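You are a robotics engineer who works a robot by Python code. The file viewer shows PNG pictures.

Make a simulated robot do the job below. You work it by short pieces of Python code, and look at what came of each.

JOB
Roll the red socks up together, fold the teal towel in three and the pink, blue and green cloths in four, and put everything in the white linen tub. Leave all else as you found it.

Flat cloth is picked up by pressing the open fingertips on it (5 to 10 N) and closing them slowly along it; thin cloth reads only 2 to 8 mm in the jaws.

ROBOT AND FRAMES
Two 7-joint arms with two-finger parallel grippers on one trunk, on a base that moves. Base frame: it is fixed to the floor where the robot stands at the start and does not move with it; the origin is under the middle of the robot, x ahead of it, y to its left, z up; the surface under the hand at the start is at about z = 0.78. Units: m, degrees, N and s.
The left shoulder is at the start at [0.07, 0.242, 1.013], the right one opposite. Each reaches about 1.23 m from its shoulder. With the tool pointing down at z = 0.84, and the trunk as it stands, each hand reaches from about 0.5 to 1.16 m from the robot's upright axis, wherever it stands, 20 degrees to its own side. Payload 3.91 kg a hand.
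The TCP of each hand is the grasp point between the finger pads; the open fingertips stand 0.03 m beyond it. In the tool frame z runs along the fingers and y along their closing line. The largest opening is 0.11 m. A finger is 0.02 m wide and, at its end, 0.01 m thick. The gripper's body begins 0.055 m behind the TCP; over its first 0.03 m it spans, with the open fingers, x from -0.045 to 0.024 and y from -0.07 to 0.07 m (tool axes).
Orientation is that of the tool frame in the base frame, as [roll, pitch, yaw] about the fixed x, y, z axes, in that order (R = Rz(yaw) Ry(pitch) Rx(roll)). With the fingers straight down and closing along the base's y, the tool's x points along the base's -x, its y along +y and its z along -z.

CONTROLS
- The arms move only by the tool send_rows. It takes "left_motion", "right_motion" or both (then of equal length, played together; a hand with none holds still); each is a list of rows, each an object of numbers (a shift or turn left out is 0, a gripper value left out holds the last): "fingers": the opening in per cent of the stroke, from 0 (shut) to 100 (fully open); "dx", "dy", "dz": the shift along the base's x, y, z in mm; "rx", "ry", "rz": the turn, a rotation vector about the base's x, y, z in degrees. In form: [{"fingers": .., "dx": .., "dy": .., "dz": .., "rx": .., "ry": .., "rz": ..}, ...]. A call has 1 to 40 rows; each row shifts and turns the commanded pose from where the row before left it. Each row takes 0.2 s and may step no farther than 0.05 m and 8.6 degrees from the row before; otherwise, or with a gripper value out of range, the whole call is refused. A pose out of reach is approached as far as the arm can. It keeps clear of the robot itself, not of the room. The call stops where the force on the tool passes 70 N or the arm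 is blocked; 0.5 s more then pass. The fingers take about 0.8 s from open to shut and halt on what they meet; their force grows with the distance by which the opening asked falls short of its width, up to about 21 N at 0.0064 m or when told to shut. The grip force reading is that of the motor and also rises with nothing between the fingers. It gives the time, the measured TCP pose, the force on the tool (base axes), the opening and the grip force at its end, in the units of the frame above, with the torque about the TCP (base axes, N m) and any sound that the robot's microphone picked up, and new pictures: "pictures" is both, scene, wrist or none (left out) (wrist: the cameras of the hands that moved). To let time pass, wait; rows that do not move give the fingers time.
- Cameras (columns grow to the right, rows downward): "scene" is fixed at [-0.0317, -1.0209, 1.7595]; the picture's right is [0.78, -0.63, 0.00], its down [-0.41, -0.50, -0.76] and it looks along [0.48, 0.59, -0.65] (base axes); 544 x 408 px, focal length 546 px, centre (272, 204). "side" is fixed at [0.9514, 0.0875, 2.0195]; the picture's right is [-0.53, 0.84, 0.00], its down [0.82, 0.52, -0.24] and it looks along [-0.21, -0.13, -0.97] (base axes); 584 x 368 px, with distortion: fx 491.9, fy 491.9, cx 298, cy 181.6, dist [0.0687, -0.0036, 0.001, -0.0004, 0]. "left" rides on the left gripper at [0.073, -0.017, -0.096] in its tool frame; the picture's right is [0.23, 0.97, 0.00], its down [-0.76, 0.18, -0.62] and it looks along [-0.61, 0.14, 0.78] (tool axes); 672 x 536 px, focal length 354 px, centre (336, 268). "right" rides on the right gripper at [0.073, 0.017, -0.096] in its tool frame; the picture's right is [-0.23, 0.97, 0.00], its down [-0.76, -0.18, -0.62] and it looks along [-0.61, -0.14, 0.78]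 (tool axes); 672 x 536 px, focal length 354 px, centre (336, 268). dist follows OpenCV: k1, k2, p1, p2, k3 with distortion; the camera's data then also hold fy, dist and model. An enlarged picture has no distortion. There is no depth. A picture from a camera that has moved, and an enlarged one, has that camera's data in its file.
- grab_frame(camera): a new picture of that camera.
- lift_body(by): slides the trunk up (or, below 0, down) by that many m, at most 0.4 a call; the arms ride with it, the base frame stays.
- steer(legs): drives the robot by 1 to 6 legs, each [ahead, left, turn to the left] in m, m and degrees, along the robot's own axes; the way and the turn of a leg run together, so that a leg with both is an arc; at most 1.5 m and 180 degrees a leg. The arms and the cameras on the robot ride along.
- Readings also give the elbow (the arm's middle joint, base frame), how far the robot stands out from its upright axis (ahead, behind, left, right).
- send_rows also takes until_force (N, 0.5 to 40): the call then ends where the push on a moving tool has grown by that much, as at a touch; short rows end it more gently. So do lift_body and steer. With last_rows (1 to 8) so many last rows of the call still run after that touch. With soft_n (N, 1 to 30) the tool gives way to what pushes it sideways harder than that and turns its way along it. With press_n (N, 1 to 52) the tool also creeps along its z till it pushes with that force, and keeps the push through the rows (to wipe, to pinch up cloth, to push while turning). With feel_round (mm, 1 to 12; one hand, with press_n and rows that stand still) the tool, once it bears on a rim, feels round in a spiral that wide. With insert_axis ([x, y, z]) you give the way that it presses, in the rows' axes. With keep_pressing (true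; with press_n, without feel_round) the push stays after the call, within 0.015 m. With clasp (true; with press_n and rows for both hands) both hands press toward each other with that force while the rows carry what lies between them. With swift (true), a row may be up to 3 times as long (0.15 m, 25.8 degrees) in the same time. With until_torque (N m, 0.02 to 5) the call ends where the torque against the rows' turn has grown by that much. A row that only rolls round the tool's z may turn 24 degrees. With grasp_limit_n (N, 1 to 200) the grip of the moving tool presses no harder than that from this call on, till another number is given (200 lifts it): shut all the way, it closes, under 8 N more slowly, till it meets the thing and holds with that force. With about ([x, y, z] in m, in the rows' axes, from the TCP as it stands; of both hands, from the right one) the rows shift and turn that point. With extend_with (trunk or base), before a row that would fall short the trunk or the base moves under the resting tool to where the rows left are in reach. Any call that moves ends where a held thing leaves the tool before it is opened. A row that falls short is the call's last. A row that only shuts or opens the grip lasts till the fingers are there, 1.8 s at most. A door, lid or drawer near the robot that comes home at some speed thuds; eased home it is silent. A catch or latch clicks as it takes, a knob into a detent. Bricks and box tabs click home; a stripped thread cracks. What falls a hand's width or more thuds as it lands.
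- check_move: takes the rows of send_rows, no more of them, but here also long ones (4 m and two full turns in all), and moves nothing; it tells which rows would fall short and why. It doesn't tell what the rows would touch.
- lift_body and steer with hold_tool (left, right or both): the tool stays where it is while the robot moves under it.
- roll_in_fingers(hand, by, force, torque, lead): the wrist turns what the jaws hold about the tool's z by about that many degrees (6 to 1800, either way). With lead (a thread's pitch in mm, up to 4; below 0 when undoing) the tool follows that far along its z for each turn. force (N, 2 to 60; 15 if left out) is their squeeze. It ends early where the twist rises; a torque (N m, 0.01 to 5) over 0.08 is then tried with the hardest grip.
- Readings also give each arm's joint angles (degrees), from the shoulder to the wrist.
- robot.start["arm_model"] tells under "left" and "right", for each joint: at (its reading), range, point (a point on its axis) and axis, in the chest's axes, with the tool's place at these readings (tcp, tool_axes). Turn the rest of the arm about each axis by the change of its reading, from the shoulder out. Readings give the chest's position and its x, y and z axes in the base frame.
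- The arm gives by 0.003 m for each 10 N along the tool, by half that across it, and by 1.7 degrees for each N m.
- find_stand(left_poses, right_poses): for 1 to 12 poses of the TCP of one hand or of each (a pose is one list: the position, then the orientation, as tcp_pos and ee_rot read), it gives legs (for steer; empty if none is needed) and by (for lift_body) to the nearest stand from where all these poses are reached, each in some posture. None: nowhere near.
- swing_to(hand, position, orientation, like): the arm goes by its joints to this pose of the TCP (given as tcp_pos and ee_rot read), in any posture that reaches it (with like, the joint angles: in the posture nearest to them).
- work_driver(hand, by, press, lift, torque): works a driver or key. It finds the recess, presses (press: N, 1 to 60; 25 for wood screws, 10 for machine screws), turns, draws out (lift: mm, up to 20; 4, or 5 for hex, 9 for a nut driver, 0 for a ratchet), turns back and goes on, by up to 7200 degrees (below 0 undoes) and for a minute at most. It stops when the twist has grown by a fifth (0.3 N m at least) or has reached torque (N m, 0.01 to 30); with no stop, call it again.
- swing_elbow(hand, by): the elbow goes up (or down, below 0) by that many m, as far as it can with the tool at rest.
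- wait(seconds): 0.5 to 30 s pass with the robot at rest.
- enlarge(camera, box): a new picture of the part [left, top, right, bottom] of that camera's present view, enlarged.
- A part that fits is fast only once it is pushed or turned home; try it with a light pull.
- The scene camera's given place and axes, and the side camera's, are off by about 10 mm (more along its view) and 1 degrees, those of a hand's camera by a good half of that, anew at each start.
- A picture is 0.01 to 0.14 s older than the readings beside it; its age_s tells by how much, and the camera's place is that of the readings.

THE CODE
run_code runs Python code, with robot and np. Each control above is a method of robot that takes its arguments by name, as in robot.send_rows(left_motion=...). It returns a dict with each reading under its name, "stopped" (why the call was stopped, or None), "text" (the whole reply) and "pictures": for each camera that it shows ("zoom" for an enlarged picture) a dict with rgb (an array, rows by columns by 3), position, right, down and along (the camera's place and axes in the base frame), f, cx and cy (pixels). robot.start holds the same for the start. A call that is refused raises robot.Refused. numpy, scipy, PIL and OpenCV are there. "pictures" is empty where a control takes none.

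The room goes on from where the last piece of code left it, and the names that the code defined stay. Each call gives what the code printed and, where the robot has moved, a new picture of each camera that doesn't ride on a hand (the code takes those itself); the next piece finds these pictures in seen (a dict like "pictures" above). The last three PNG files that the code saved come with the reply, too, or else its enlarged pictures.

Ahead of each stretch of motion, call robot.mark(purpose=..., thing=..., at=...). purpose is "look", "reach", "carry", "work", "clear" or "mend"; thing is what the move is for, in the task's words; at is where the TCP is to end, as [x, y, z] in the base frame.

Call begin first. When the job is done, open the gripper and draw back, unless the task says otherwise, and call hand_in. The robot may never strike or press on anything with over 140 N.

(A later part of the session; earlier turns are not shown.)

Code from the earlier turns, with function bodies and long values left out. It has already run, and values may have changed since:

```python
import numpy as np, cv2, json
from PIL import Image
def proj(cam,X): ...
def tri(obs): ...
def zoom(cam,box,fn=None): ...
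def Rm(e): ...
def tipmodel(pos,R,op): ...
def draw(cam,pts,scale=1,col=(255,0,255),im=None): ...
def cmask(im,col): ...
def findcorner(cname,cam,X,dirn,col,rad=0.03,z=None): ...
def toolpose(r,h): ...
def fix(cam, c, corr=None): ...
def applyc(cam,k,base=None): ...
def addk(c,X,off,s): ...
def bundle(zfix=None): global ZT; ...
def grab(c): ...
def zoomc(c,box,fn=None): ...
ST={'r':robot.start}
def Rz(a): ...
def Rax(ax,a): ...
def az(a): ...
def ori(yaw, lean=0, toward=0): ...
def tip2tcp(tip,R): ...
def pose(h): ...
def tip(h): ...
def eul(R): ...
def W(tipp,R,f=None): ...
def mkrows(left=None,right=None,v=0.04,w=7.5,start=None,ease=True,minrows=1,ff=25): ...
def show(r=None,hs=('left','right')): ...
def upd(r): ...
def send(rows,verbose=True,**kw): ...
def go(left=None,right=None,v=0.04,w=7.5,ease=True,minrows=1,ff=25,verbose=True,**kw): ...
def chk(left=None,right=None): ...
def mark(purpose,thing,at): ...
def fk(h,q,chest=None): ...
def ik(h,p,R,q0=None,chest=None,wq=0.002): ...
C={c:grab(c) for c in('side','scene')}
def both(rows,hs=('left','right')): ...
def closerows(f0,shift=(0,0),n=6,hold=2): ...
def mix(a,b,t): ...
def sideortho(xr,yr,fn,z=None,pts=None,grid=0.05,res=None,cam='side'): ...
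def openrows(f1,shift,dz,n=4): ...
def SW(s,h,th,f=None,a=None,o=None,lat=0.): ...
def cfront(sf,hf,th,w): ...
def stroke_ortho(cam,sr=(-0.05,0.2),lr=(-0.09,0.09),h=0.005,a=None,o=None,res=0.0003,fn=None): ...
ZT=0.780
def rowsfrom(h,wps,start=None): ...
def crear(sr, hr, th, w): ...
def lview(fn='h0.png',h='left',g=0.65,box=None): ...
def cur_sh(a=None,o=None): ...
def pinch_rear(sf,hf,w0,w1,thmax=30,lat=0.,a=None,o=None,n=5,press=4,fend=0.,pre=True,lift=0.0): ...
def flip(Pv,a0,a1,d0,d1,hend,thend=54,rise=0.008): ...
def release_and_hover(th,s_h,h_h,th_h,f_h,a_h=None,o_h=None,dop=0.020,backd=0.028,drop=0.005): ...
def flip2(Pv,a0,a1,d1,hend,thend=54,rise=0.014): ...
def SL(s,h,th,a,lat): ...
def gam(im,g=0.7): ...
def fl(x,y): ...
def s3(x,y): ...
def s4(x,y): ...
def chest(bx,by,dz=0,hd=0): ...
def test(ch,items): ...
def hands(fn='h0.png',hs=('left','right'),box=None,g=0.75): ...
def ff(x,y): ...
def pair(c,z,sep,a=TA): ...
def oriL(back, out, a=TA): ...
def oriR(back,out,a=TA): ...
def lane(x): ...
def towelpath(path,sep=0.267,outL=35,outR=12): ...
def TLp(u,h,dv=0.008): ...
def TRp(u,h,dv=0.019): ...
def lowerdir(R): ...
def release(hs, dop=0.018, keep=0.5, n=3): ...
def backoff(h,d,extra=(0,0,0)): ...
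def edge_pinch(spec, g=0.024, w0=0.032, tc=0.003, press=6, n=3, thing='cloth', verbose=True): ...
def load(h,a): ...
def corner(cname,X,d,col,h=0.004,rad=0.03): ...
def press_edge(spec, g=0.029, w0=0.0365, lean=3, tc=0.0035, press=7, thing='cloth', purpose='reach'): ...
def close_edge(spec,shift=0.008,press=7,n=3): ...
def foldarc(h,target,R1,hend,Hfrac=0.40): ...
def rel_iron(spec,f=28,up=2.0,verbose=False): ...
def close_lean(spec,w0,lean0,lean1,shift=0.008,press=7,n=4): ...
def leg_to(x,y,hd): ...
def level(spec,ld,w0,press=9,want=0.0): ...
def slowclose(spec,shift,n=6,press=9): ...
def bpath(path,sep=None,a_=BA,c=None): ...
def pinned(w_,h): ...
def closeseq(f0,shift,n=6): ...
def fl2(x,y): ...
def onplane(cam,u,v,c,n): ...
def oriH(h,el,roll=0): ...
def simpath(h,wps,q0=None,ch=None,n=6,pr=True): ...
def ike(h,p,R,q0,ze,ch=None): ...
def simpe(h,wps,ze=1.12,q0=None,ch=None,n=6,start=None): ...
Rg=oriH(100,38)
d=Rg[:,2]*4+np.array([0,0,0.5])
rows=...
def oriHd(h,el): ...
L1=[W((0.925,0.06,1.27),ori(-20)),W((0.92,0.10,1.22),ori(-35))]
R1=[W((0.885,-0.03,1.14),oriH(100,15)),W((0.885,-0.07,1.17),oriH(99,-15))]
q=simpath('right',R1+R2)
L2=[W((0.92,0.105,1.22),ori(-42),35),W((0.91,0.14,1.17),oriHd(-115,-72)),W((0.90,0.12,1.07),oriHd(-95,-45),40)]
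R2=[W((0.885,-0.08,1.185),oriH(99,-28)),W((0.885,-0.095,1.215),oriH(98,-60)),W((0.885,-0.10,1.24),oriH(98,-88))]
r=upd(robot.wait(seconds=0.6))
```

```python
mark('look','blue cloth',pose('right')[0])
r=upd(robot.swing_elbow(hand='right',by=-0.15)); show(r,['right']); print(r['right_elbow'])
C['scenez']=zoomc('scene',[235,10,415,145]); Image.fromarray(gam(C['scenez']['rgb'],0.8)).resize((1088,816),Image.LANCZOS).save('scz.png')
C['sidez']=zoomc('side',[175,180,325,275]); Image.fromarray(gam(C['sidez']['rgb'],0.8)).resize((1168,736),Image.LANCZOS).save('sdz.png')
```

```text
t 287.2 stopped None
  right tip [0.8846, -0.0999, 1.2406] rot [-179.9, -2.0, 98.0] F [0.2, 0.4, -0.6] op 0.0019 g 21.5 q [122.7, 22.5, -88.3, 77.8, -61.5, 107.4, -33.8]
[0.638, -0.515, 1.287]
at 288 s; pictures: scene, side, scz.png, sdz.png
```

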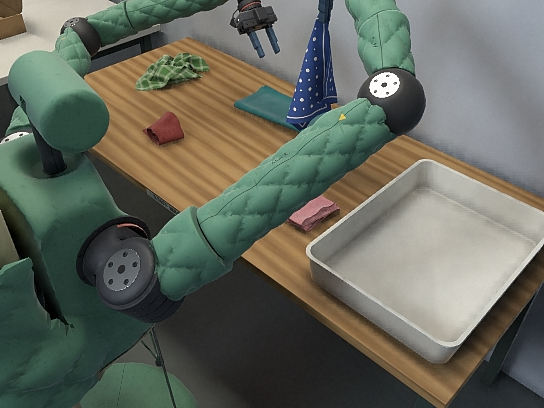

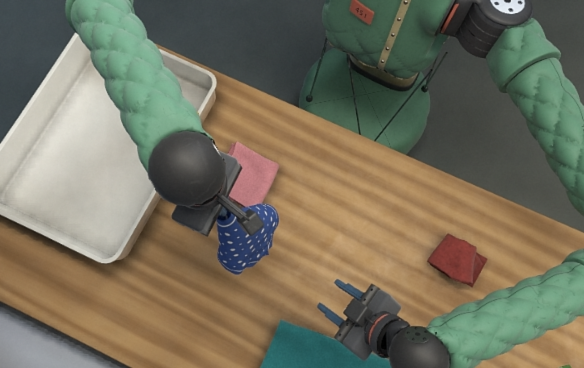

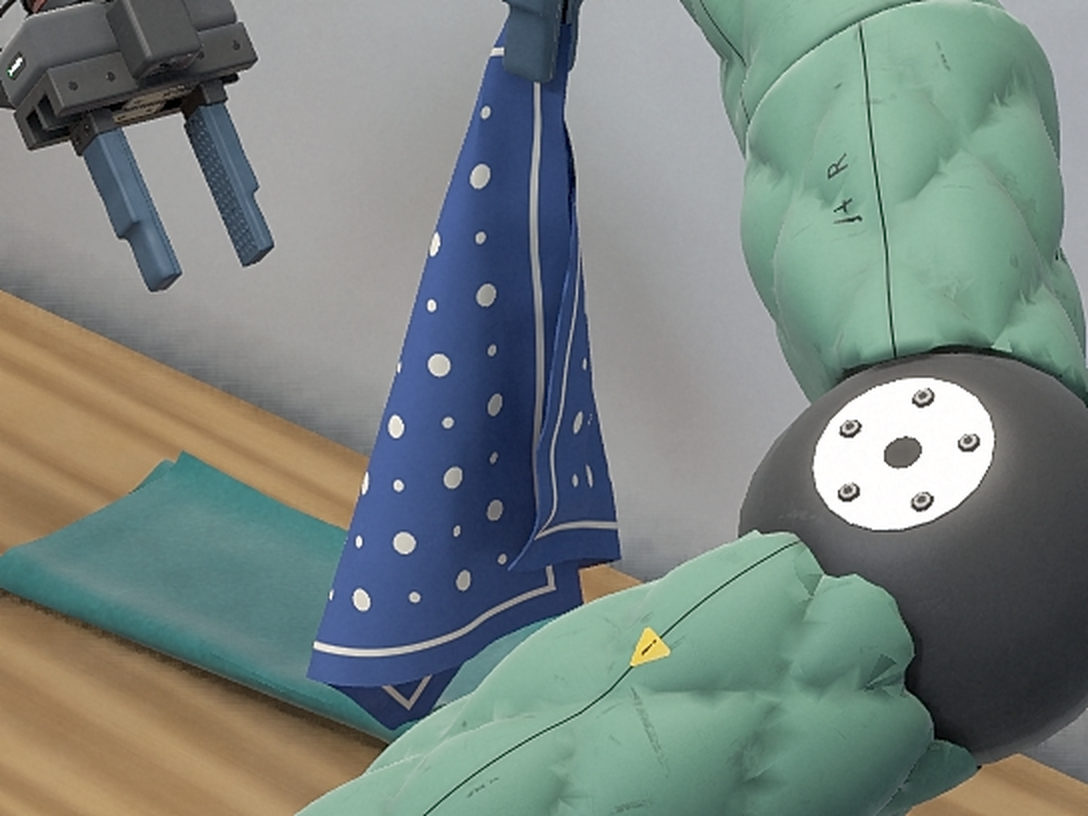

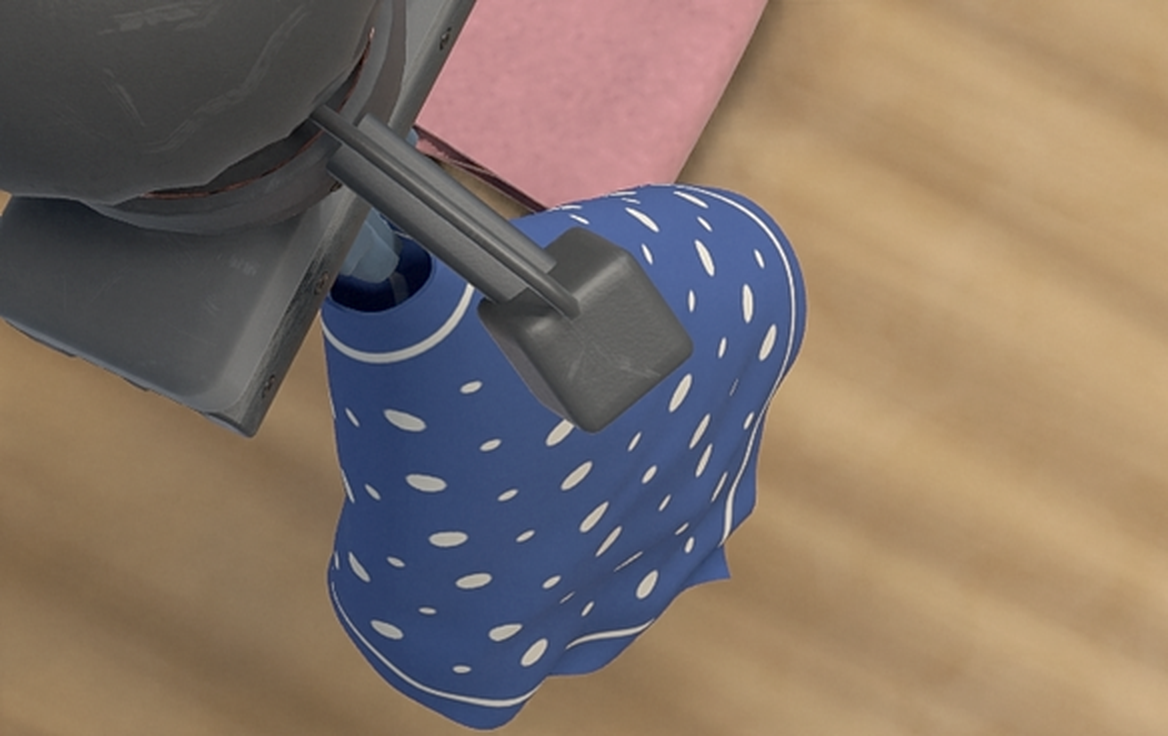

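```python
R2=[W((0.90,-0.115,1.25),oriH(45,-89)),W((0.915,-0.13,1.26),oriH(-12,-90))]
L2=[W((0.89,0.095,1.05),oriHd(-92,-34)),W((0.88,0.06,1.03),oriHd(-88,-22))]
q=simpath('left',L2); print(np.round(fk('left',q)[2][3],3))
q=simpath('right',R2); el=fk('right',q)[2][3]; print(np.round(el,3),proj(C['scene'] if 'scene' in C else grab('scene'),el)[0])
r=chk(L2,R2)
if 'every row' in r['text']:
    mark('mend','blue cloth',L2[-1][0])
    r=go(L2,R2,v=0.035,w=8); print(r['right_elbow'],r['left_elbow'])
    r=upd(robot.wait(seconds=0.6))
    hands('h.png')
    C['scenez']=zoomc('scene',[235,10,415,145]); Image.fromarray(gam(C['scenez']['rgb'],0.8)).resize((1088,816),Image.LANCZOS).save('scz.png')
```

```text
left [0.891 0.12  1.067] err 0.00 [95, 53, -80, 94, 140, -70, -56]
left [0.879 0.088 1.041] err 0.00 [89, 55, -77, 100, 145, -57, -58]
[0.482 0.558 1.008]
right [ 0.9   -0.115  1.28 ] err 0.00 [127, 21, -97, 74, -58, 105, 13]
right [ 0.915 -0.13   1.29 ] err 0.00 [132, 20, -107, 71, -53, 102, 65]
[ 0.599 -0.496  1.35 ] [369.28093477  71.79110259]
check 14 every row is in reach
rows 16 wall 8s
t 291.7 stopped None
  left tip [0.8803, 0.0606, 1.0291] rot [-179.6, 67.6, 92.0] F [1.3, -0.5, -0.2] op 0.0425 g 0.1 q [89.2, 55.4, -76.7, 100.8, 144.4, -57.2, -57.3]
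  right tip [0.9154, -0.1308, 1.2587] rot [179.9, 0.0, -12.1] F [0.3, 0.4, -0.4] op 0.0019 g 21.2 q [135.7, 20.1, -110.9, 72.4, -49.2, 100.2, 63.6]
   ["left joints allow a turn about the tool's z of: [130.0, -240.0]", "right joints allow a turn about the tool's z of: [120.0, -240.0]"]
[0.577, -0.498, 1.371] [0.478, 0.56, 1.012]
at 295 s; pictures: scene, side, h.png, scz.png
```

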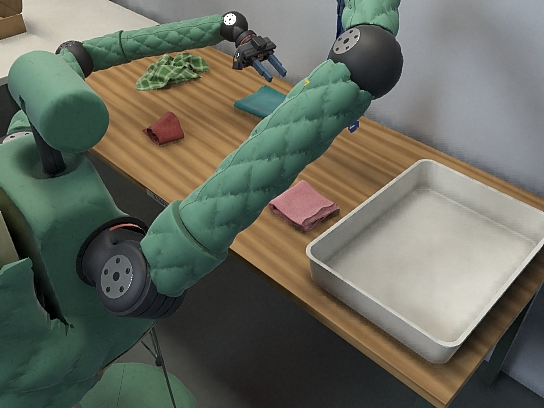

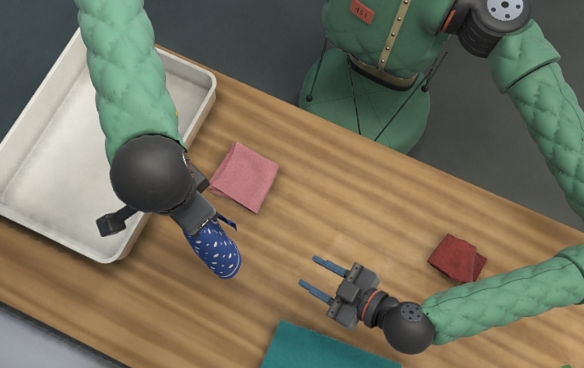

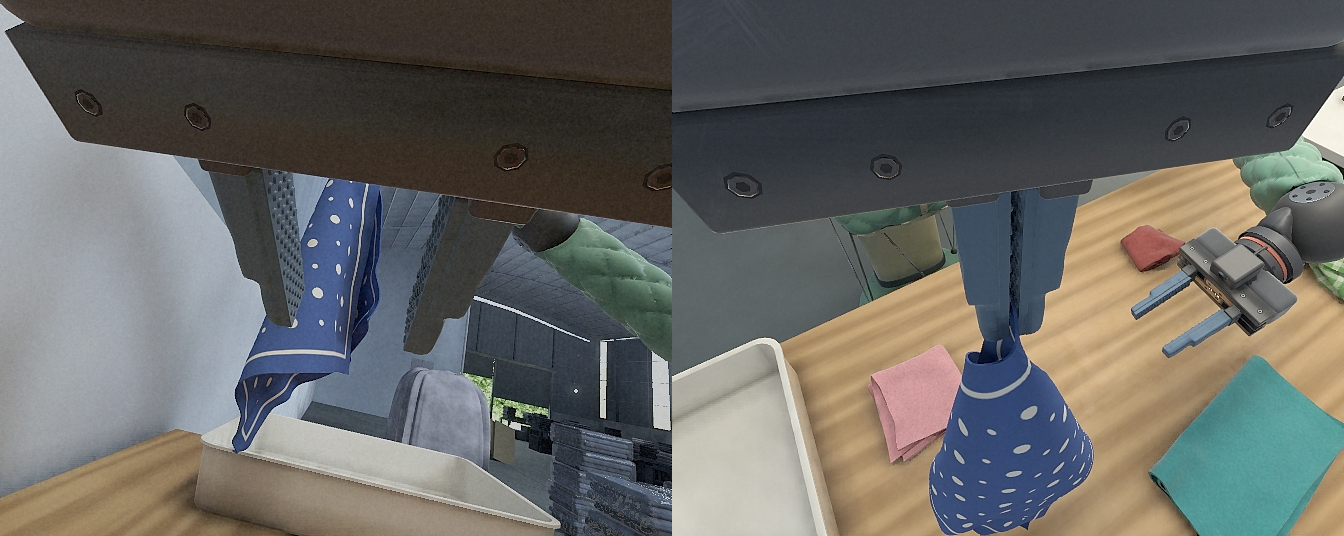

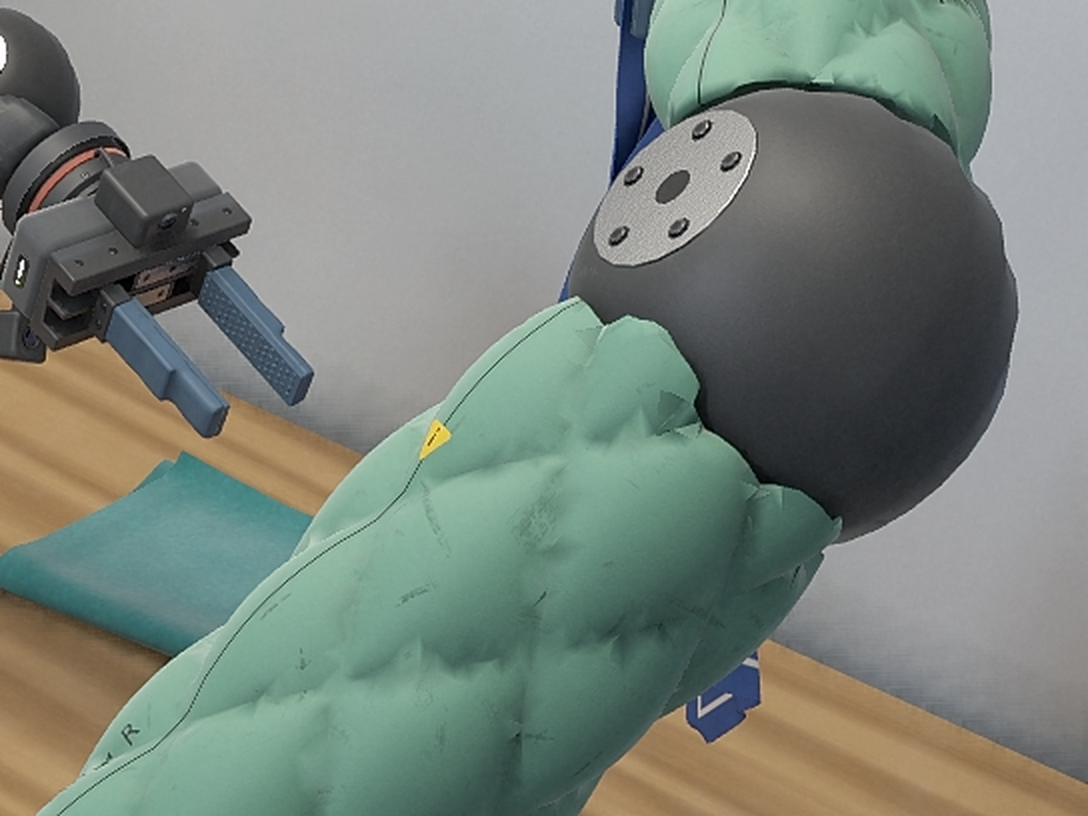

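```python
C['sidez']=zoomc('side',[180,200,280,263]); Image.fromarray(gam(C['sidez']['rgb'],0.7)).resize((1168,736),Image.LANCZOS).save('sdz.png')
C['leftz']=zoomc('left',[220,110,470,310]); Image.fromarray(gam(C['leftz']['rgb'][::-1,::-1],0.65)).resize((1344,1072),Image.LANCZOS).save('lz.png')
```

```text
at 295 s; pictures: sdz.png, lz.png
```

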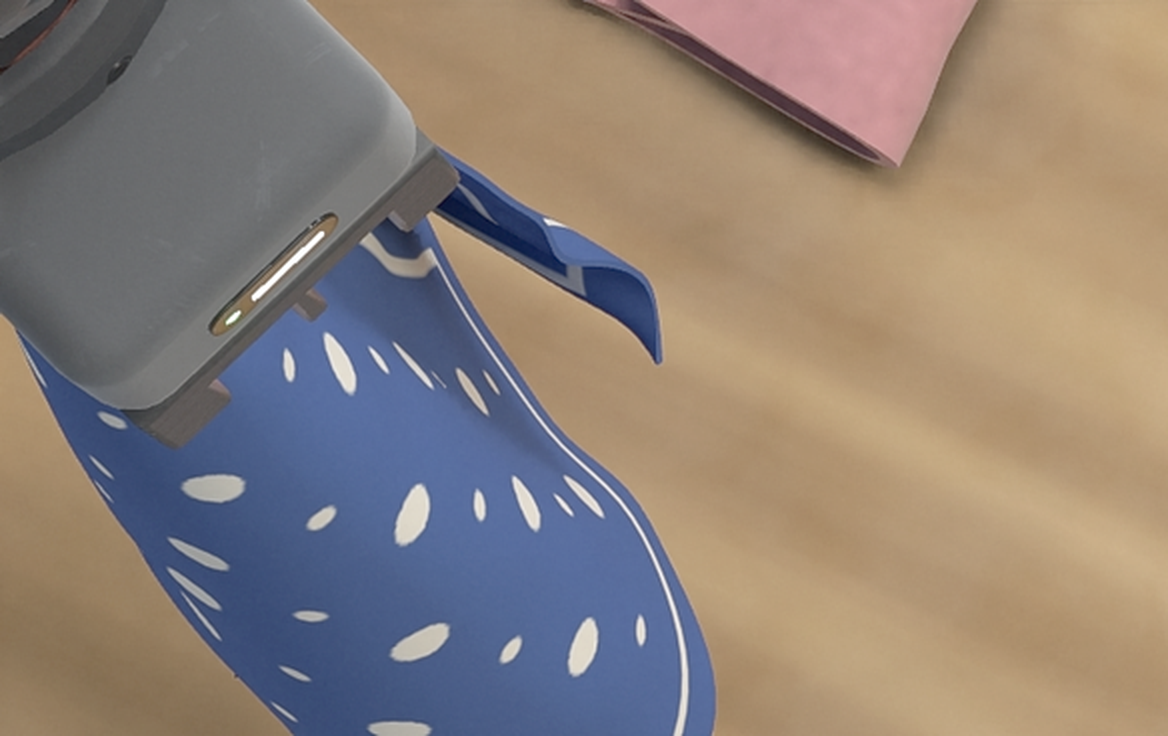

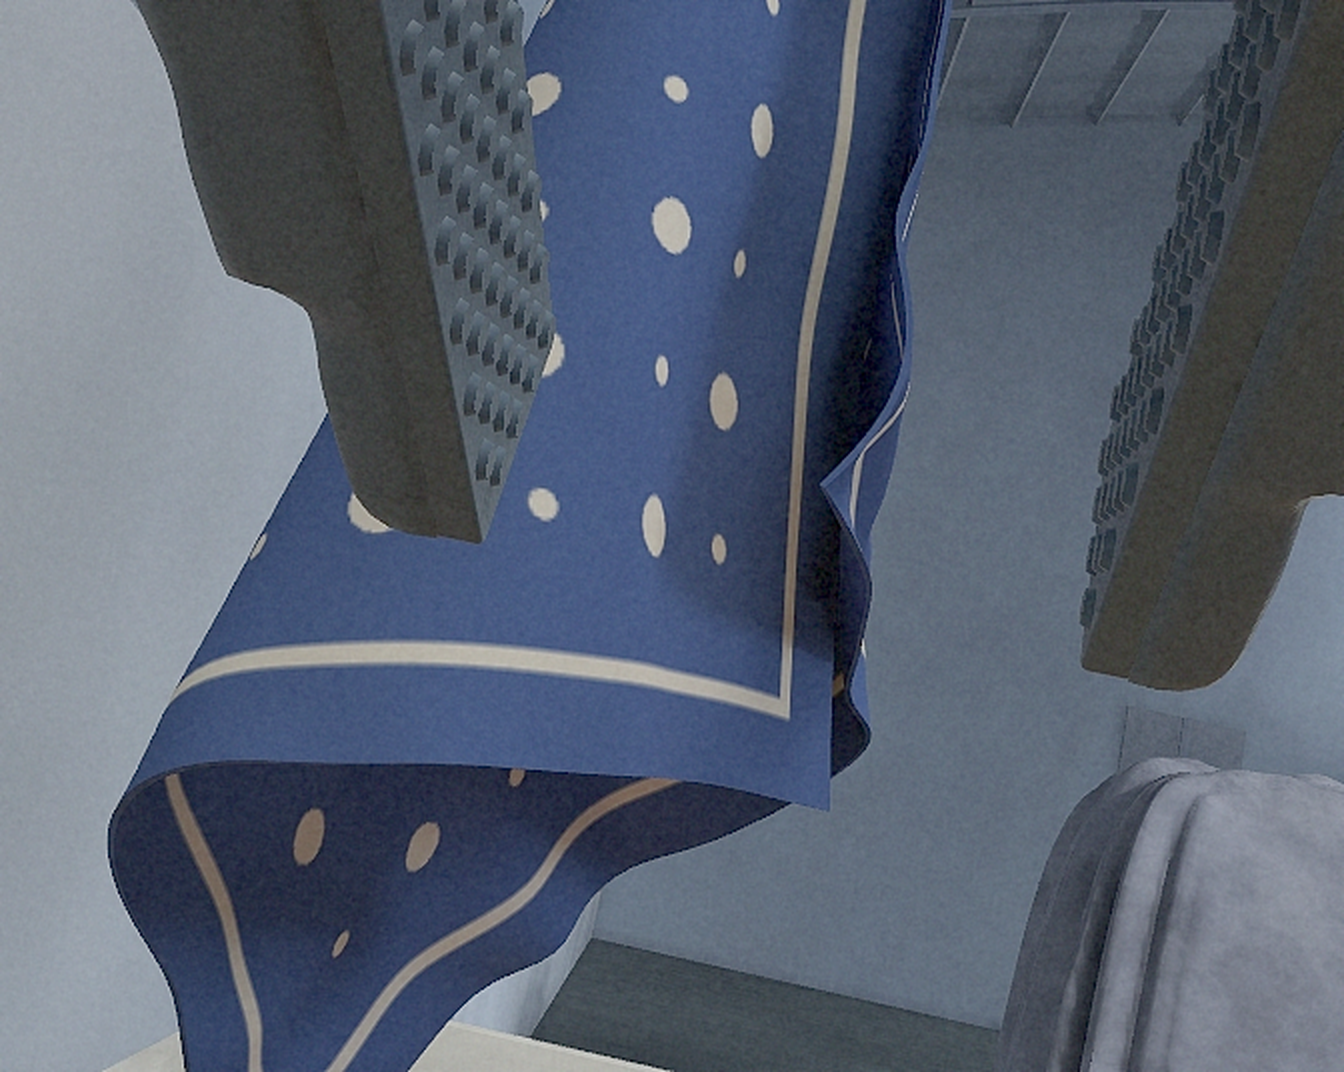

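```python
X,e=tri([(C['sidez'],660/2,363/2),(C['leftz'],*fl2(821,485))]); print('corner',np.round(X,4),e); Cc=X
def curve_tri(camA,ptsA,camB,ptsB,n=40):
    # match each point of A with the best point on polyline B
    B=np.array(ptsB,float); s=np.concatenate([[0],np.cumsum(np.linalg.norm(np.diff(B,axis=0),axis=1))]); t=np.linspace(0,s[-1],200)
    Bs=np.stack([np.interp(t,s,B[:,0]),np.interp(t,s,B[:,1])],1); out=[]
    for a in ptsA:
        best=min(((np.linalg.norm(tri([(camA,*a),(camB,*b)])[1][0])+np.linalg.norm(tri([(camA,*a),(camB,*b)])[1][1]),tuple(b)) for b in Bs[::3]))
        X,e=tri([(camA,*a),(camB,*best[1])]); out.append(X); print(np.round(X,4),round(best[0],1))
    return np.array(out)
print('E1'); curve_tri(C['sidez'],[(655/2,310/2),(635/2,272/2),(600/2,263/2),(560/2,258/2)],C['leftz'],[fl2(*p) for p in [(821,485),(860,440),(895,395),(905,350),(897,240),(915,150),(940,0)]])
print('bottom'); curve_tri(C['sidez'],[(635/2,332/2),(590/2,305/2),(520/2,262/2),(450/2,222/2)],C['leftz'],[fl2(*p) for p in [(821,485),(850,535),(870,585),(862,640),(846,690),(868,740)]])
print(C['leftz']['position'])
p,R=pose('left')
cs=grab('side')
z=zoomc('side',[280,240,380,303]); im=np.ascontiguousarray(gam(z['rgb'],0.8))
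for s in (-1,1):
    uv=proj(z,tip('left')+s*R[:,1]*0.026)[0]; cv2.circle(im,(int(uv[0]),int(uv[1])),3,(255,0,0),1)
Image.fromarray(im).resize((1168,736),Image.LANCZOS).save('sdz.png')
```

```text
corner [ 0.8917 -0.0974  1.0538] [array([ 0. , -0.3]), array([0.4, 0.1])]
E1
[ 0.8858 -0.1009  1.0654] 0.5
[ 0.8876 -0.0931  1.1368] 0.2
[ 0.8877 -0.1028  1.1153] 0.2
[ 0.8871 -0.1184  1.0687] 0.3
bottom
[ 0.8896 -0.1042  1.0518] 0.3
[ 0.8899 -0.1131  1.0525] 0.4
[ 0.8903 -0.1268  1.0539] 0.6
[ 0.891  -0.1404  1.0552] 0.3
[0.86501286 0.20310611 1.00926897]
at 295 s; pictures: sdz.png
```

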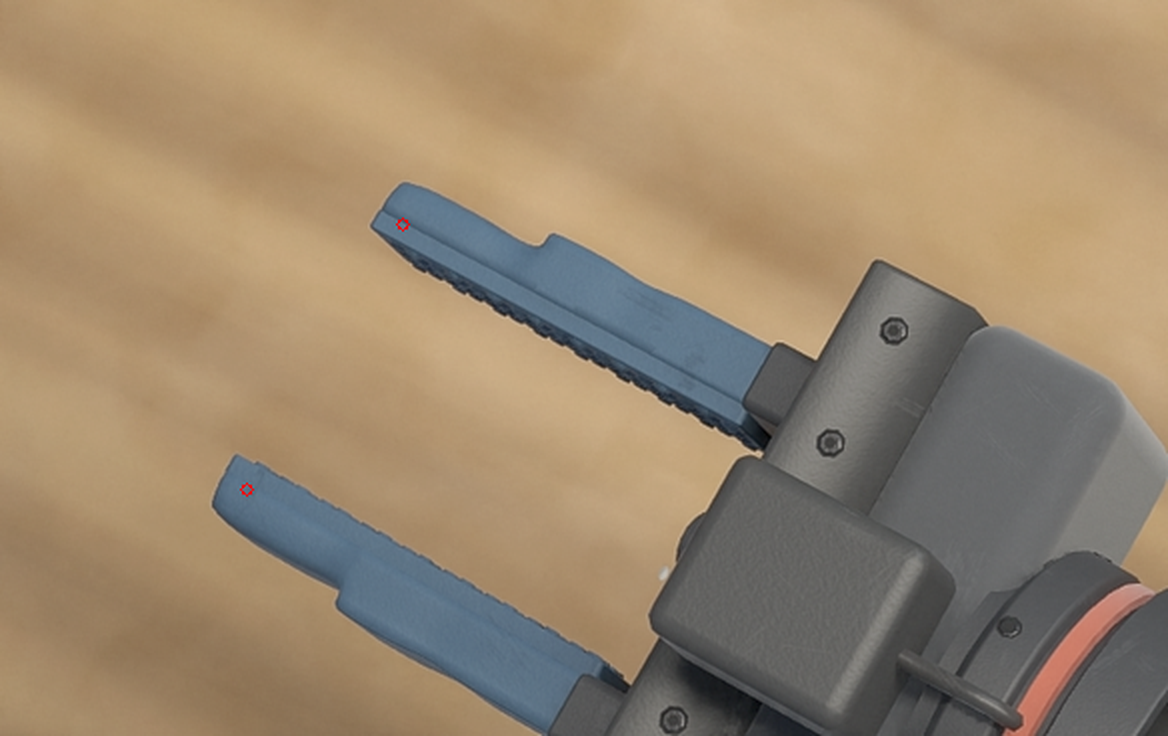

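```python
Rg=oriHd(-90,-4); T=np.array([0.8875,-0.117,1.0665])
L2=[W(T-0.06*Rg[:,2],oriHd(-90,-6),23),W(T,Rg)]
q=simpath('left',L2); print(np.round(fk('left',q)[2][3],3))
mark('mend','blue cloth',L2[-1][0])
r=go(L2,v=0.028,w=7); print(r['left_elbow'])
C['sidez']=zoomc('side',[180,200,280,263]); Image.fromarray(gam(C['sidez']['rgb'],0.7)).resize((1168,736),Image.LANCZOS).save('sdz.png')
C['leftz']=zoomc('left',[170,110,470,350]); Image.fromarray(gam(C['leftz']['rgb'][::-1,::-1],0.6)).save('lz.png')
```

```text
left [ 0.888 -0.027  1.074] err 0.00 [82, 46, -70, 100, 153, -45, -62]
left [ 0.888 -0.087  1.069] err 0.00 [82, 42, -71, 100, 152, -40, -62]
[0.573 0.473 0.961]
rows 8 wall 4s
t 297.0 stopped None
  left tip [0.8879, -0.1173, 1.0669] rot [-179.1, 86.4, 91.2] F [1.8, -0.7, -0.3] op 0.0255 g 0.1 q [75.2, 39.5, -60.9, 101.9, 140.5, -42.4, -53.2]
   ["left joints allow a turn about the tool's z of: [140.0, -240.0]"]
[0.575, 0.46, 0.914]
at 297 s; pictures: scene, side, sdz.png, lz.png
```

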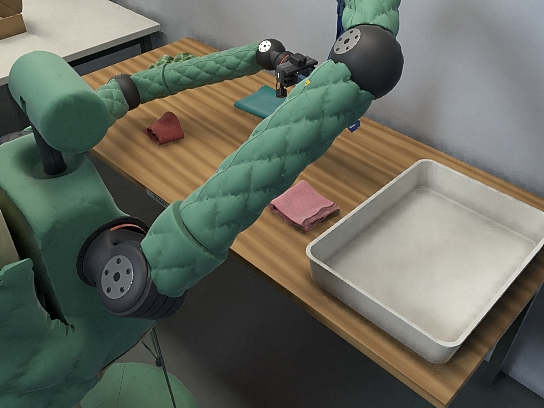

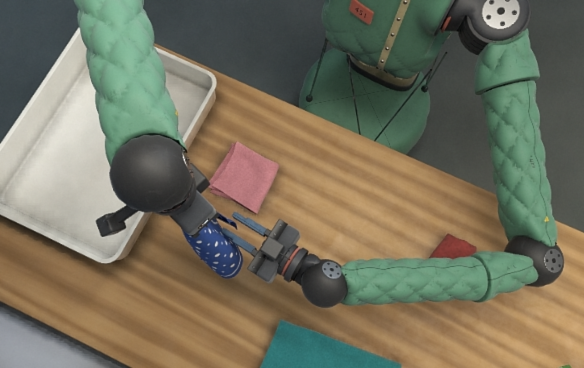

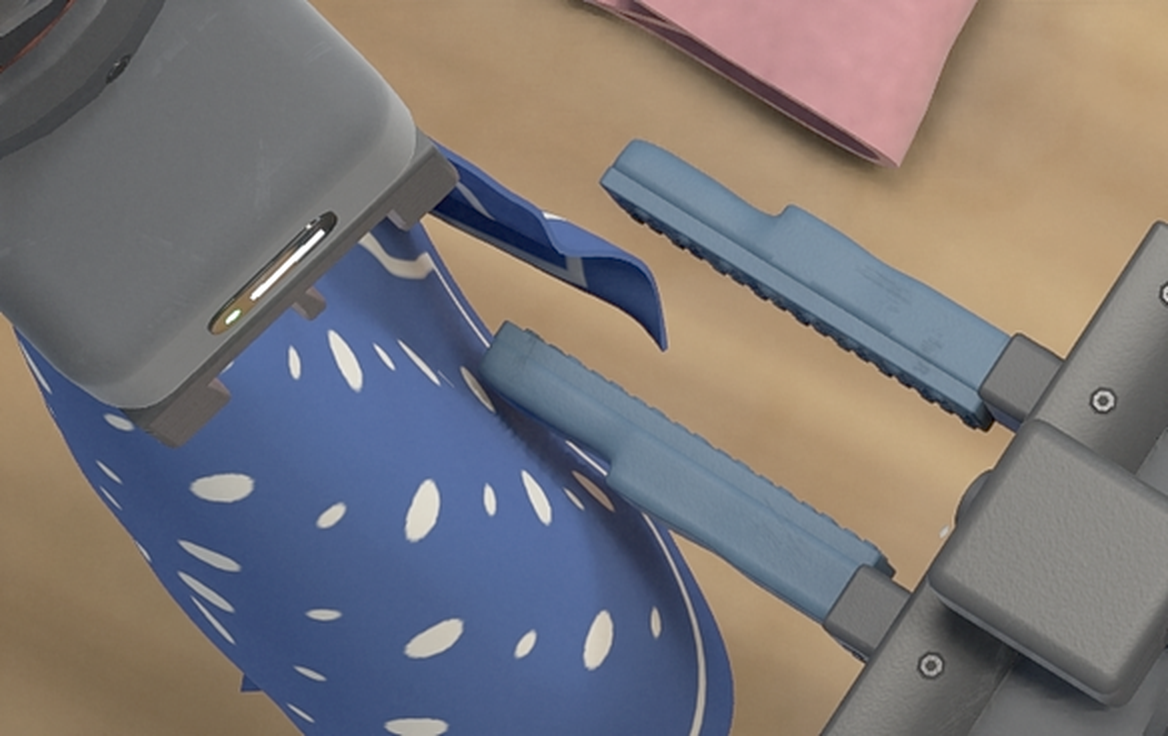

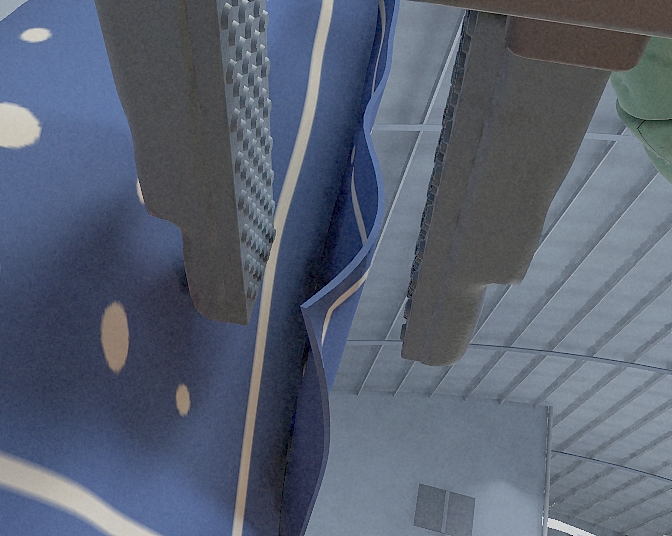

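```python
rows=[dict(fingers=12.),dict(dz=0),dict(fingers=0.),dict(fingers=0.),dict(fingers=0.)]
r=send({'left_motion':rows})
C['sidez']=zoomc('side',[180,200,280,263]); Image.fromarray(gam(C['sidez']['rgb'],0.7)).resize((1168,736),Image.LANCZOS).save('sdz.png')
C['leftz']=zoomc('left',[170,110,470,350]); Image.fromarray(gam(C['leftz']['rgb'][::-1,::-1],0.6)).save('lz.png')
im=sideortho((0.5,1.2),(-0.42,0.45),'so.png',cam='side')
```

```text
rows 5 wall 2s
t 298.9 stopped None
  left tip [0.8882, -0.1171, 1.0668] rot [-177.4, 86.6, 92.9] F [1.8, -1.0, -0.2] op 0.0019 g 21.3 q [75.1, 39.5, -60.8, 101.9, 140.6, -42.4, -53.2]
   ["left joints allow a turn about the tool's z of: [140.0, -240.0]"]
at 299 s; pictures: scene, side, sdz.png, lz.png, so.png
```

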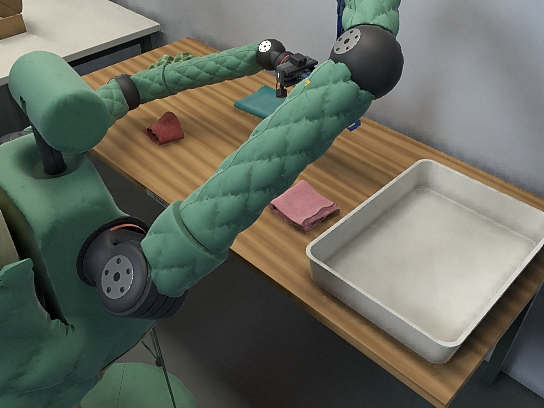

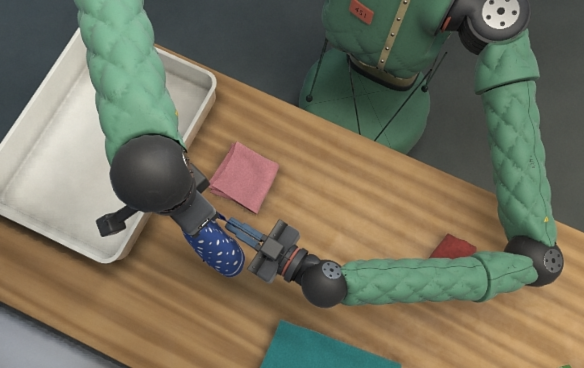

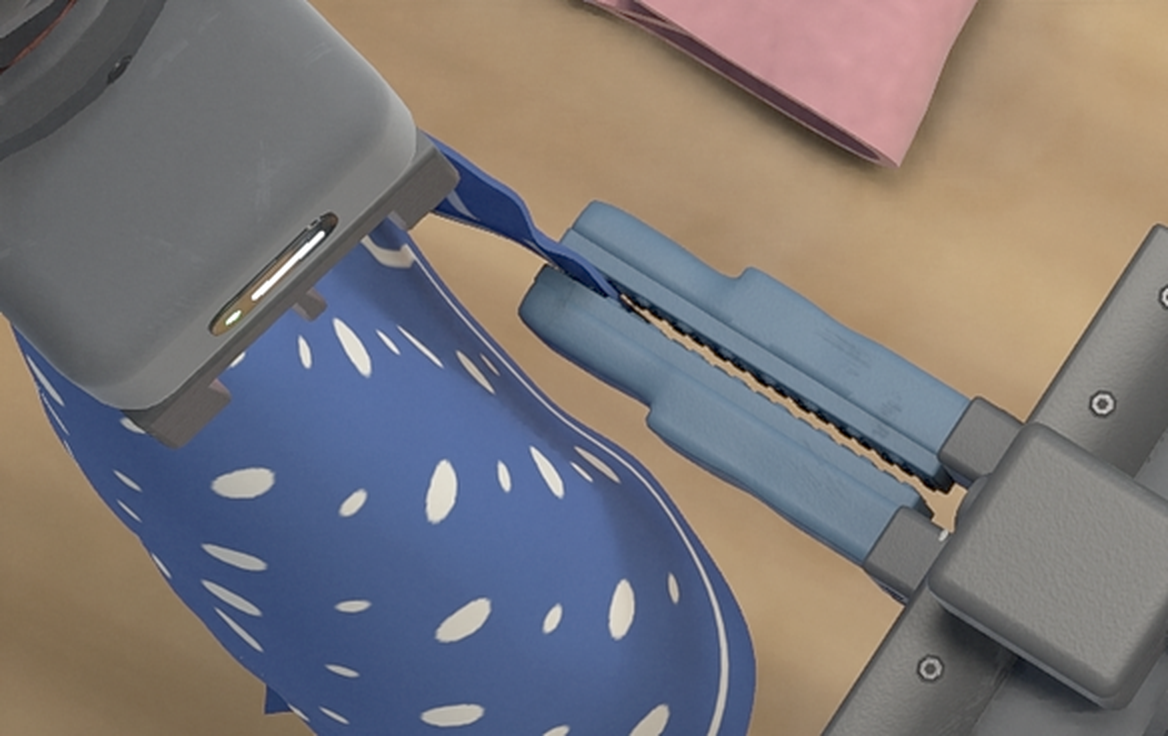

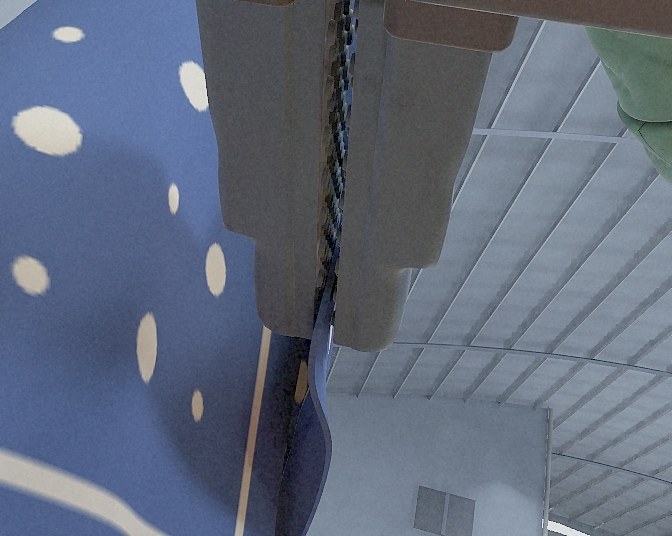

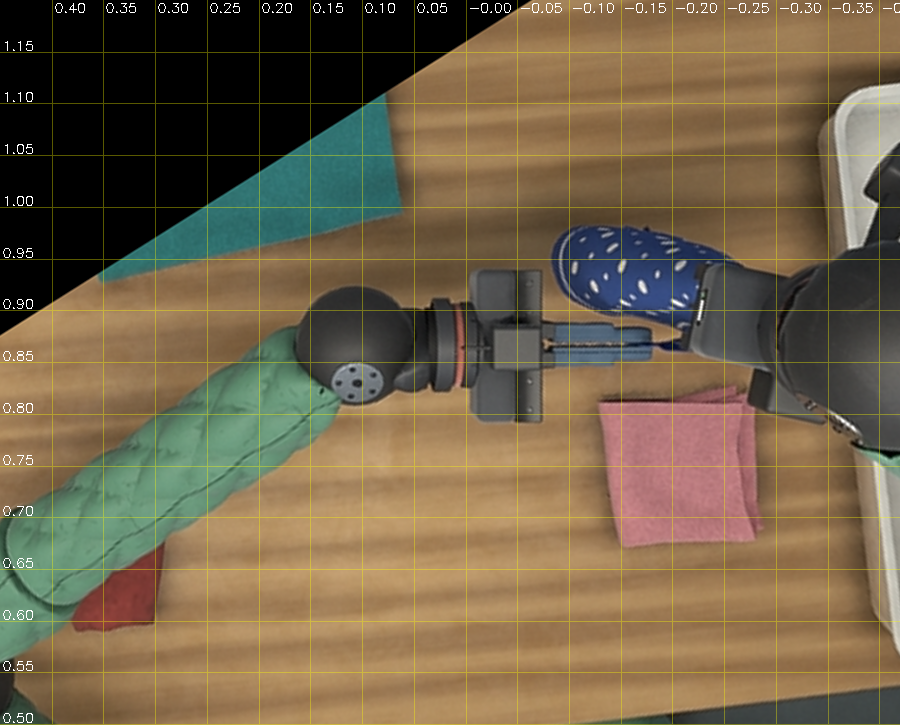

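```python
def segd(a0,a1,b0,b1):
    t=np.linspace(0,1,15)[:,None]; A=a0+(a1-a0)*t; B=b0+(b1-b0)*t
    return np.linalg.norm(A[:,None]-B[None],axis=2).min()
def clearance(ql,qr,ch=None):
    pl,Rl,L=fk('left',ql,ch); pr,Rr_,R=fk('right',qr,ch)
    sl=[(L[3],L[5]),(L[5],pl-0.06*Rl[:,2])]; sr=[(R[1],R[3]),(R[3],R[5]),(R[5],pr-0.06*Rr_[:,2])]
    return min(segd(*a,*b) for a in sl for b in sr)
def oE(phi,lean=0,mis=0):
    # tool x toward azimuth phi (+mis about the tool's axis); body leans to the right (phi+90) by lean
    return Rax(az(phi),lean)@oriH(phi+mis,-90)
print(np.round(oE(186,30)[:,2],2))
ql0=ST['r']['left_joint angles']; qr0=ST['r']['right_joint angles']
for phi in (180,186,195):
  for (yc,zt) in ((-0.16,1.07),(-0.01,0.95),(-0.16,0.80)):
    for lean in (0,30):
      c=np.array([1.0,yc,zt]); tr_=c-0.127*az(phi); tl_=c+0.127*az(phi)
      out=[]
      for mis in (0,10,20,30,40,50,60):
        R=oE(phi,lean,mis); q0=np.array([130,20,-125,60,-40,80,165.])
        q,e=ik('right',tip2tcp(tr_,R),R,q0)
        if e<0.05: break
      Rl_=oE(phi,0); ql,el=ik('left',tip2tcp(tl_,Rl_),Rl_,[115,30,-100,90,113,-92,70])
      print(phi,yc,zt,'lean',lean,'mis',mis,np.round(q).astype(int).tolist(),'elb',np.round(fk('right',q)[2][3],2),'L %.2f'%el,'clear %.3f'%clearance(ql,q))
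```

```text
[ 0.05 -0.5  -0.87]
180 -0.16 1.07 lean 0 mis 40 [121, 7, -131, 44, -43, 90, 169] elb [ 0.68 -0.38  1.26] L 0.00 clear 0.112
180 -0.16 1.07 lean 30 mis 40 [119, -5, -143, 35, -56, 102, 166] elb [ 0.68 -0.27  1.24] L 0.00 clear 0.016
180 -0.01 0.95 lean 0 mis 50 [112, -4, -130, 37, -44, 85, 165] elb [ 0.7  -0.27  1.18] L 0.00 clear 0.134
180 -0.01 0.95 lean 30 mis 60 [101, -20, -129, 9, -74, 107, 145] elb [ 0.68 -0.13  1.08] L 0.00 clear 0.022
180 -0.16 0.8 lean 0 mis 50 [110, 10, -135, 56, -49, 71, 165] elb [ 0.72 -0.41  1.16] L 0.00 clear 0.146
180 -0.16 0.8 lean 30 mis 50 [108, -3, -144, 47, -61, 87, 169] elb [ 0.72 -0.29  1.14] L 0.00 clear 0.068
186 -0.16 1.07 lean 0 mis 40 [120, 6, -131, 43, -44, 91, 163] elb [ 0.68 -0.37  1.26] L 0.00 clear 0.090
186 -0.16 1.07 lean 30 mis 40 [120, -5, -142, 38, -57, 99, 162] elb [ 0.67 -0.27  1.25] L 0.00 clear 0.012
186 -0.01 0.95 lean 0 mis 40 [111, -5, -130, 36, -44, 86, 169] elb [ 0.7  -0.26  1.18] L 0.00 clear 0.112
186 -0.01 0.95 lean 30 mis 60 [101, -20, -125, 10, -78, 106, 141] elb [ 0.68 -0.13  1.08] L 0.00 clear 0.010
186 -0.16 0.8 lean 0 mis 40 [110, 9, -135, 56, -48, 71, 169] elb [ 0.72 -0.4   1.16] L 0.00 clear 0.128
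186 -0.16 0.8 lean 30 mis 50 [109, -3, -144, 50, -62, 84, 165] elb [ 0.71 -0.29  1.15] L 0.00 clear 0.065
195 -0.16 1.07 lean 0 mis 30 [120, 5, -130, 42, -43, 91, 165] elb [ 0.68 -0.36  1.26] L 0.00 clear 0.055
195 -0.16 1.07 lean 30 mis 30 [123, -5, -142, 43, -58, 94, 168] elb [ 0.66 -0.27  1.27] L 0.00 clear 0.024
195 -0.01 0.95 lean 0 mis 30 [112, -8, -135, 34, -39, 86, 169] elb [ 0.7  -0.24  1.18] L 0.00 clear 0.072
195 -0.01 0.95 lean 30 mis 30 [108, -19, -143, 23, -58, 97, 169] elb [ 0.67 -0.14  1.14] L 0.00 clear 0.029
195 -0.16 0.8 lean 0 mis 30 [111, 6, -139, 55, -43, 69, 169] elb [ 0.71 -0.37  1.17] L 0.00 clear 0.104
195 -0.16 0.8 lean 30 mis 50 [111, -3, -144, 54, -64, 79, 161] elb [ 0.71 -0.29  1.17] L 0.00 clear 0.066
at 299 s; pictures: none, as the robot has not moved
```

```python
def oE(phi,lean=0,mis=0): return Rax(az(phi),-lean)@oriH(phi+mis,-90)
for phi in (186,195):
  for (yc,zt) in ((-0.16,1.07),(-0.01,0.95),(-0.16,0.80)):
    for lean in (20,35,50):
      c=np.array([1.0,yc,zt]); tr_=c-0.127*az(phi); tl_=c+0.127*az(phi)
      for mis in (0,10,20,30,40,50,60):
        R=oE(phi,lean,mis); q0=np.array([120,15,-125,60,-20,70,165.])
        q,e=ik('right',tip2tcp(tr_,R),R,q0)
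        if e<0.05: break
      cl=[]
      for ll in (-15,0,20):
        Rl_=oE(phi,ll); ql,el=ik('left',tip2tcp(tl_,Rl_),Rl_,[115,30,-100,90,113,-92,70]); cl.append(round(clearance(ql,q),3))
      print(phi,yc,zt,'lean',lean,'mis',mis,np.round(q).astype(int).tolist(),'elb',np.round(fk('right',q)[2][3],2),'L %.2f'%el,cl)
```

```text
186 -0.16 1.07 lean 20 mis 30 [121, 11, -133, 47, -25, 82, 169] elb [ 0.67 -0.42  1.26] L 0.00 [np.float64(0.193), np.float64(0.148), np.float64(0.077)]
186 -0.16 1.07 lean 35 mis 20 [123, 12, -144, 49, -2, 76, 169] elb [ 0.67 -0.43  1.27] L 0.00 [np.float64(0.222), np.float64(0.179), np.float64(0.108)]
186 -0.16 1.07 lean 50 mis 20 [118, 20, -129, 52, -3, 73, 169] elb [ 0.68 -0.5   1.23] L 0.00 [np.float64(0.26), np.float64(0.231), np.float64(0.168)]
186 -0.01 0.95 lean 20 mis 30 [116, -2, -143, 44, -13, 72, 169] elb [ 0.69 -0.3   1.22] L 0.00 [np.float64(0.214), np.float64(0.164), np.float64(0.099)]
186 -0.01 0.95 lean 35 mis 30 [111, 7, -126, 48, -19, 67, 169] elb [ 0.71 -0.38  1.18] L 0.00 [np.float64(0.262), np.float64(0.222), np.float64(0.153)]
186 -0.01 0.95 lean 50 mis 20 [110, 11, -128, 51, -3, 62, 169] elb [ 0.71 -0.41  1.17] L 0.00 [np.float64(0.272), np.float64(0.257), np.float64(0.192)]
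186 -0.16 0.8 lean 20 mis 30 [110, 14, -137, 58, -29, 62, 167] elb [ 0.71 -0.44  1.16] L 0.00 [np.float64(0.223), np.float64(0.173), np.float64(0.12)]
186 -0.16 0.8 lean 35 mis 20 [106, 19, -131, 58, -19, 60, 169] elb [ 0.71 -0.49  1.13] L 0.00 [np.float64(0.259), np.float64(0.21), np.float64(0.144)]
186 -0.16 0.8 lean 50 mis 10 [102, 23, -127, 57, -8, 60, 169] elb [ 0.71 -0.52  1.09] L 0.00 [np.float64(0.272), np.float64(0.244), np.float64(0.173)]
195 -0.16 1.07 lean 20 mis 20 [121, 8, -136, 43, -21, 86, 169] elb [ 0.68 -0.39  1.26] L 0.00 [np.float64(0.154), np.float64(0.107), np.float64(0.033)]
195 -0.16 1.07 lean 35 mis 20 [116, 13, -126, 43, -17, 85, 169] elb [ 0.69 -0.44  1.22] L 0.00 [np.float64(0.194), np.float64(0.156), np.float64(0.09)]
195 -0.16 1.07 lean 50 mis 10 [118, 13, -139, 44, 9, 83, 169] elb [ 0.69 -0.44  1.23] L 0.00 [np.float64(0.211), np.float64(0.178), np.float64(0.115)]
195 -0.01 0.95 lean 20 mis 30 [111, -1, -131, 38, -25, 79, 165] elb [ 0.71 -0.3   1.18] L 0.00 [np.float64(0.187), np.float64(0.138), np.float64(0.066)]
195 -0.01 0.95 lean 35 mis 20 [110, 2, -131, 40, -12, 75, 169] elb [ 0.71 -0.33  1.17] L 0.00 [np.float64(0.224), np.float64(0.18), np.float64(0.108)]
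195 -0.01 0.95 lean 50 mis 10 [110, 4, -138, 42, 10, 73, 169] elb [ 0.72 -0.35  1.16] L 0.00 [np.float64(0.247), np.float64(0.21), np.float64(0.139)]
195 -0.16 0.8 lean 20 mis 20 [109, 12, -136, 54, -27, 66, 168] elb [ 0.72 -0.42  1.15] L 0.00 [np.float64(0.194), np.float64(0.141), np.float64(0.092)]
195 -0.16 0.8 lean 35 mis 10 [106, 15, -134, 53, -14, 66, 169] elb [ 0.72 -0.45  1.13] L 0.00 [np.float64(0.225), np.float64(0.171), np.float64(0.105)]
195 -0.16 0.8 lean 50 mis 0 [103, 16, -136, 50, 3, 69, 169] elb [ 0.72 -0.46  1.1 ] L 0.00 [np.float64(0.244), np.float64(0.195), np.float64(0.122)]
at 299 s; pictures: none, as the robot has not moved
```

```python
PH=193; cB=np.array([1.005,-0.15,0]); eS=az(PH); eU=az(PH-90)
def bp(u,h,sep,lr=38,ll=0,mis=16):
    c=cB+u*eU+[0,0,ZT+h]
    return W(c+eS*sep/2,oE(PH,ll)),W(c-eS*sep/2,oE(PH,lr,mis))
wl,wr=bp(0.0,0.315,0.236)
L=[W((0.875,-0.05,1.08),oriHd(-85,-35)),W((0.86,-0.04,1.09),oriHd(-65,-65)),W((0.865,-0.09,1.10),oriHd(-25,-88)),wl]
Rr=[W((0.95,-0.14,1.235),oE(-50,0)),W((1.0,-0.14,1.19),oE(-90,5)),W((1.06,-0.13,1.14),oE(-130,18,6)),wr]
ql=ST['r']['left_joint angles']; 
for k in range(1,5):
    ql=simpath('left',L[:k],pr=False); qr=simpath('right',Rr[:k],pr=False)
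    print(k,np.round(ql).astype(int).tolist(),np.round(fk('left',ql)[2][3],2),np.round(qr).astype(int).tolist(),np.round(fk('right',qr)[2][3],2),round(clearance(ql,qr),3))
r=chk(L,Rr)
```

```text
1 [95, 45, -75, 101, 126, -60, -34] [0.55 0.49 1.05] [136, 17, -119, 68, -46, 97, 96] [ 0.59 -0.47  1.37] 0.266
2 [112, 40, -88, 102, 112, -77, -4] [0.56 0.45 1.18] [133, 12, -127, 59, -39, 97, 128] [ 0.61 -0.43  1.35] 0.237
3 [121, 25, -99, 91, 117, -93, 37] [0.59 0.33 1.26] [124, 8, -130, 43, -27, 101, 155] [ 0.66 -0.39  1.28] 0.188
4 [123, 14, -104, 82, 122, -90, 73] [0.61 0.24 1.29] [121, 10, -140, 43, -1, 83, 169] [ 0.68 -0.41  1.26] 0.158
check 21 every row is in reach
at 299 s; pictures: scene, side
```

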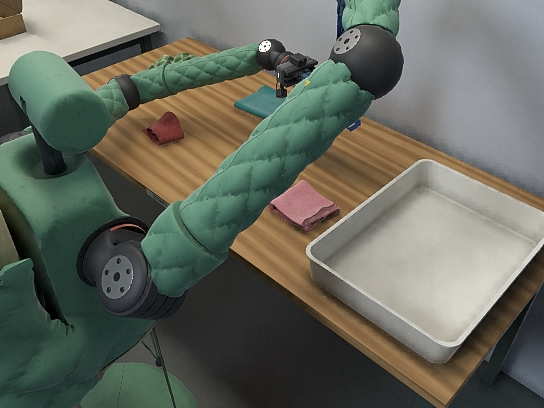

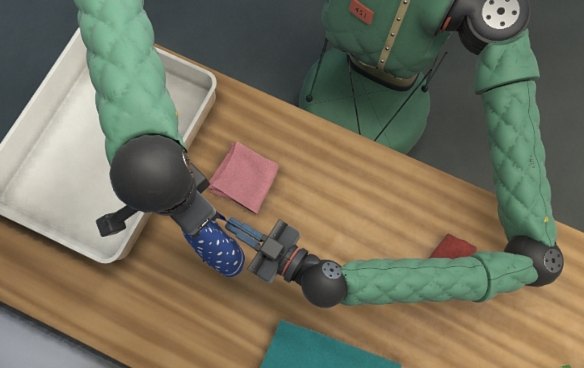

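```python
mark('mend','blue cloth',wr[0])
r=go(L,Rr,v=0.035,w=7.5); print(r['right_elbow'],r['left_elbow'])
hands('h.png')
C['scenez']=zoomc('scene',[265,20,445,155]); Image.fromarray(gam(C['scenez']['rgb'],0.8)).save('scz.png')
```

```text
rows 24 wall 24s
t 304.8 stopped None
  left tip [0.8896, -0.1784, 1.0945] rot [-180.0, -0.4, -167.3] F [-0.2, 0.2, -0.1] op 0.0019 g 21.0 q [124.0, 14.6, -103.5, 82.8, 122.8, -90.4, 73.7]
  right tip [1.1202, -0.1256, 1.0952] rot [143.2, 9.5, -154.3] F [0.3, 0.2, -0.5] op 0.0019 g 21.0 q [120.6, 13.8, -131.1, 46.4, -9.8, 82.2, 173.1]
   ["left joints allow a turn about the tool's z of: [250.0, -120.0]", "right joints allow a turn about the tool's z of: [0.0, -360.0]"]
[0.672, -0.442, 1.258] [0.607, 0.244, 1.298]
at 307 s; pictures: scene, side, h.png, scz.png
```

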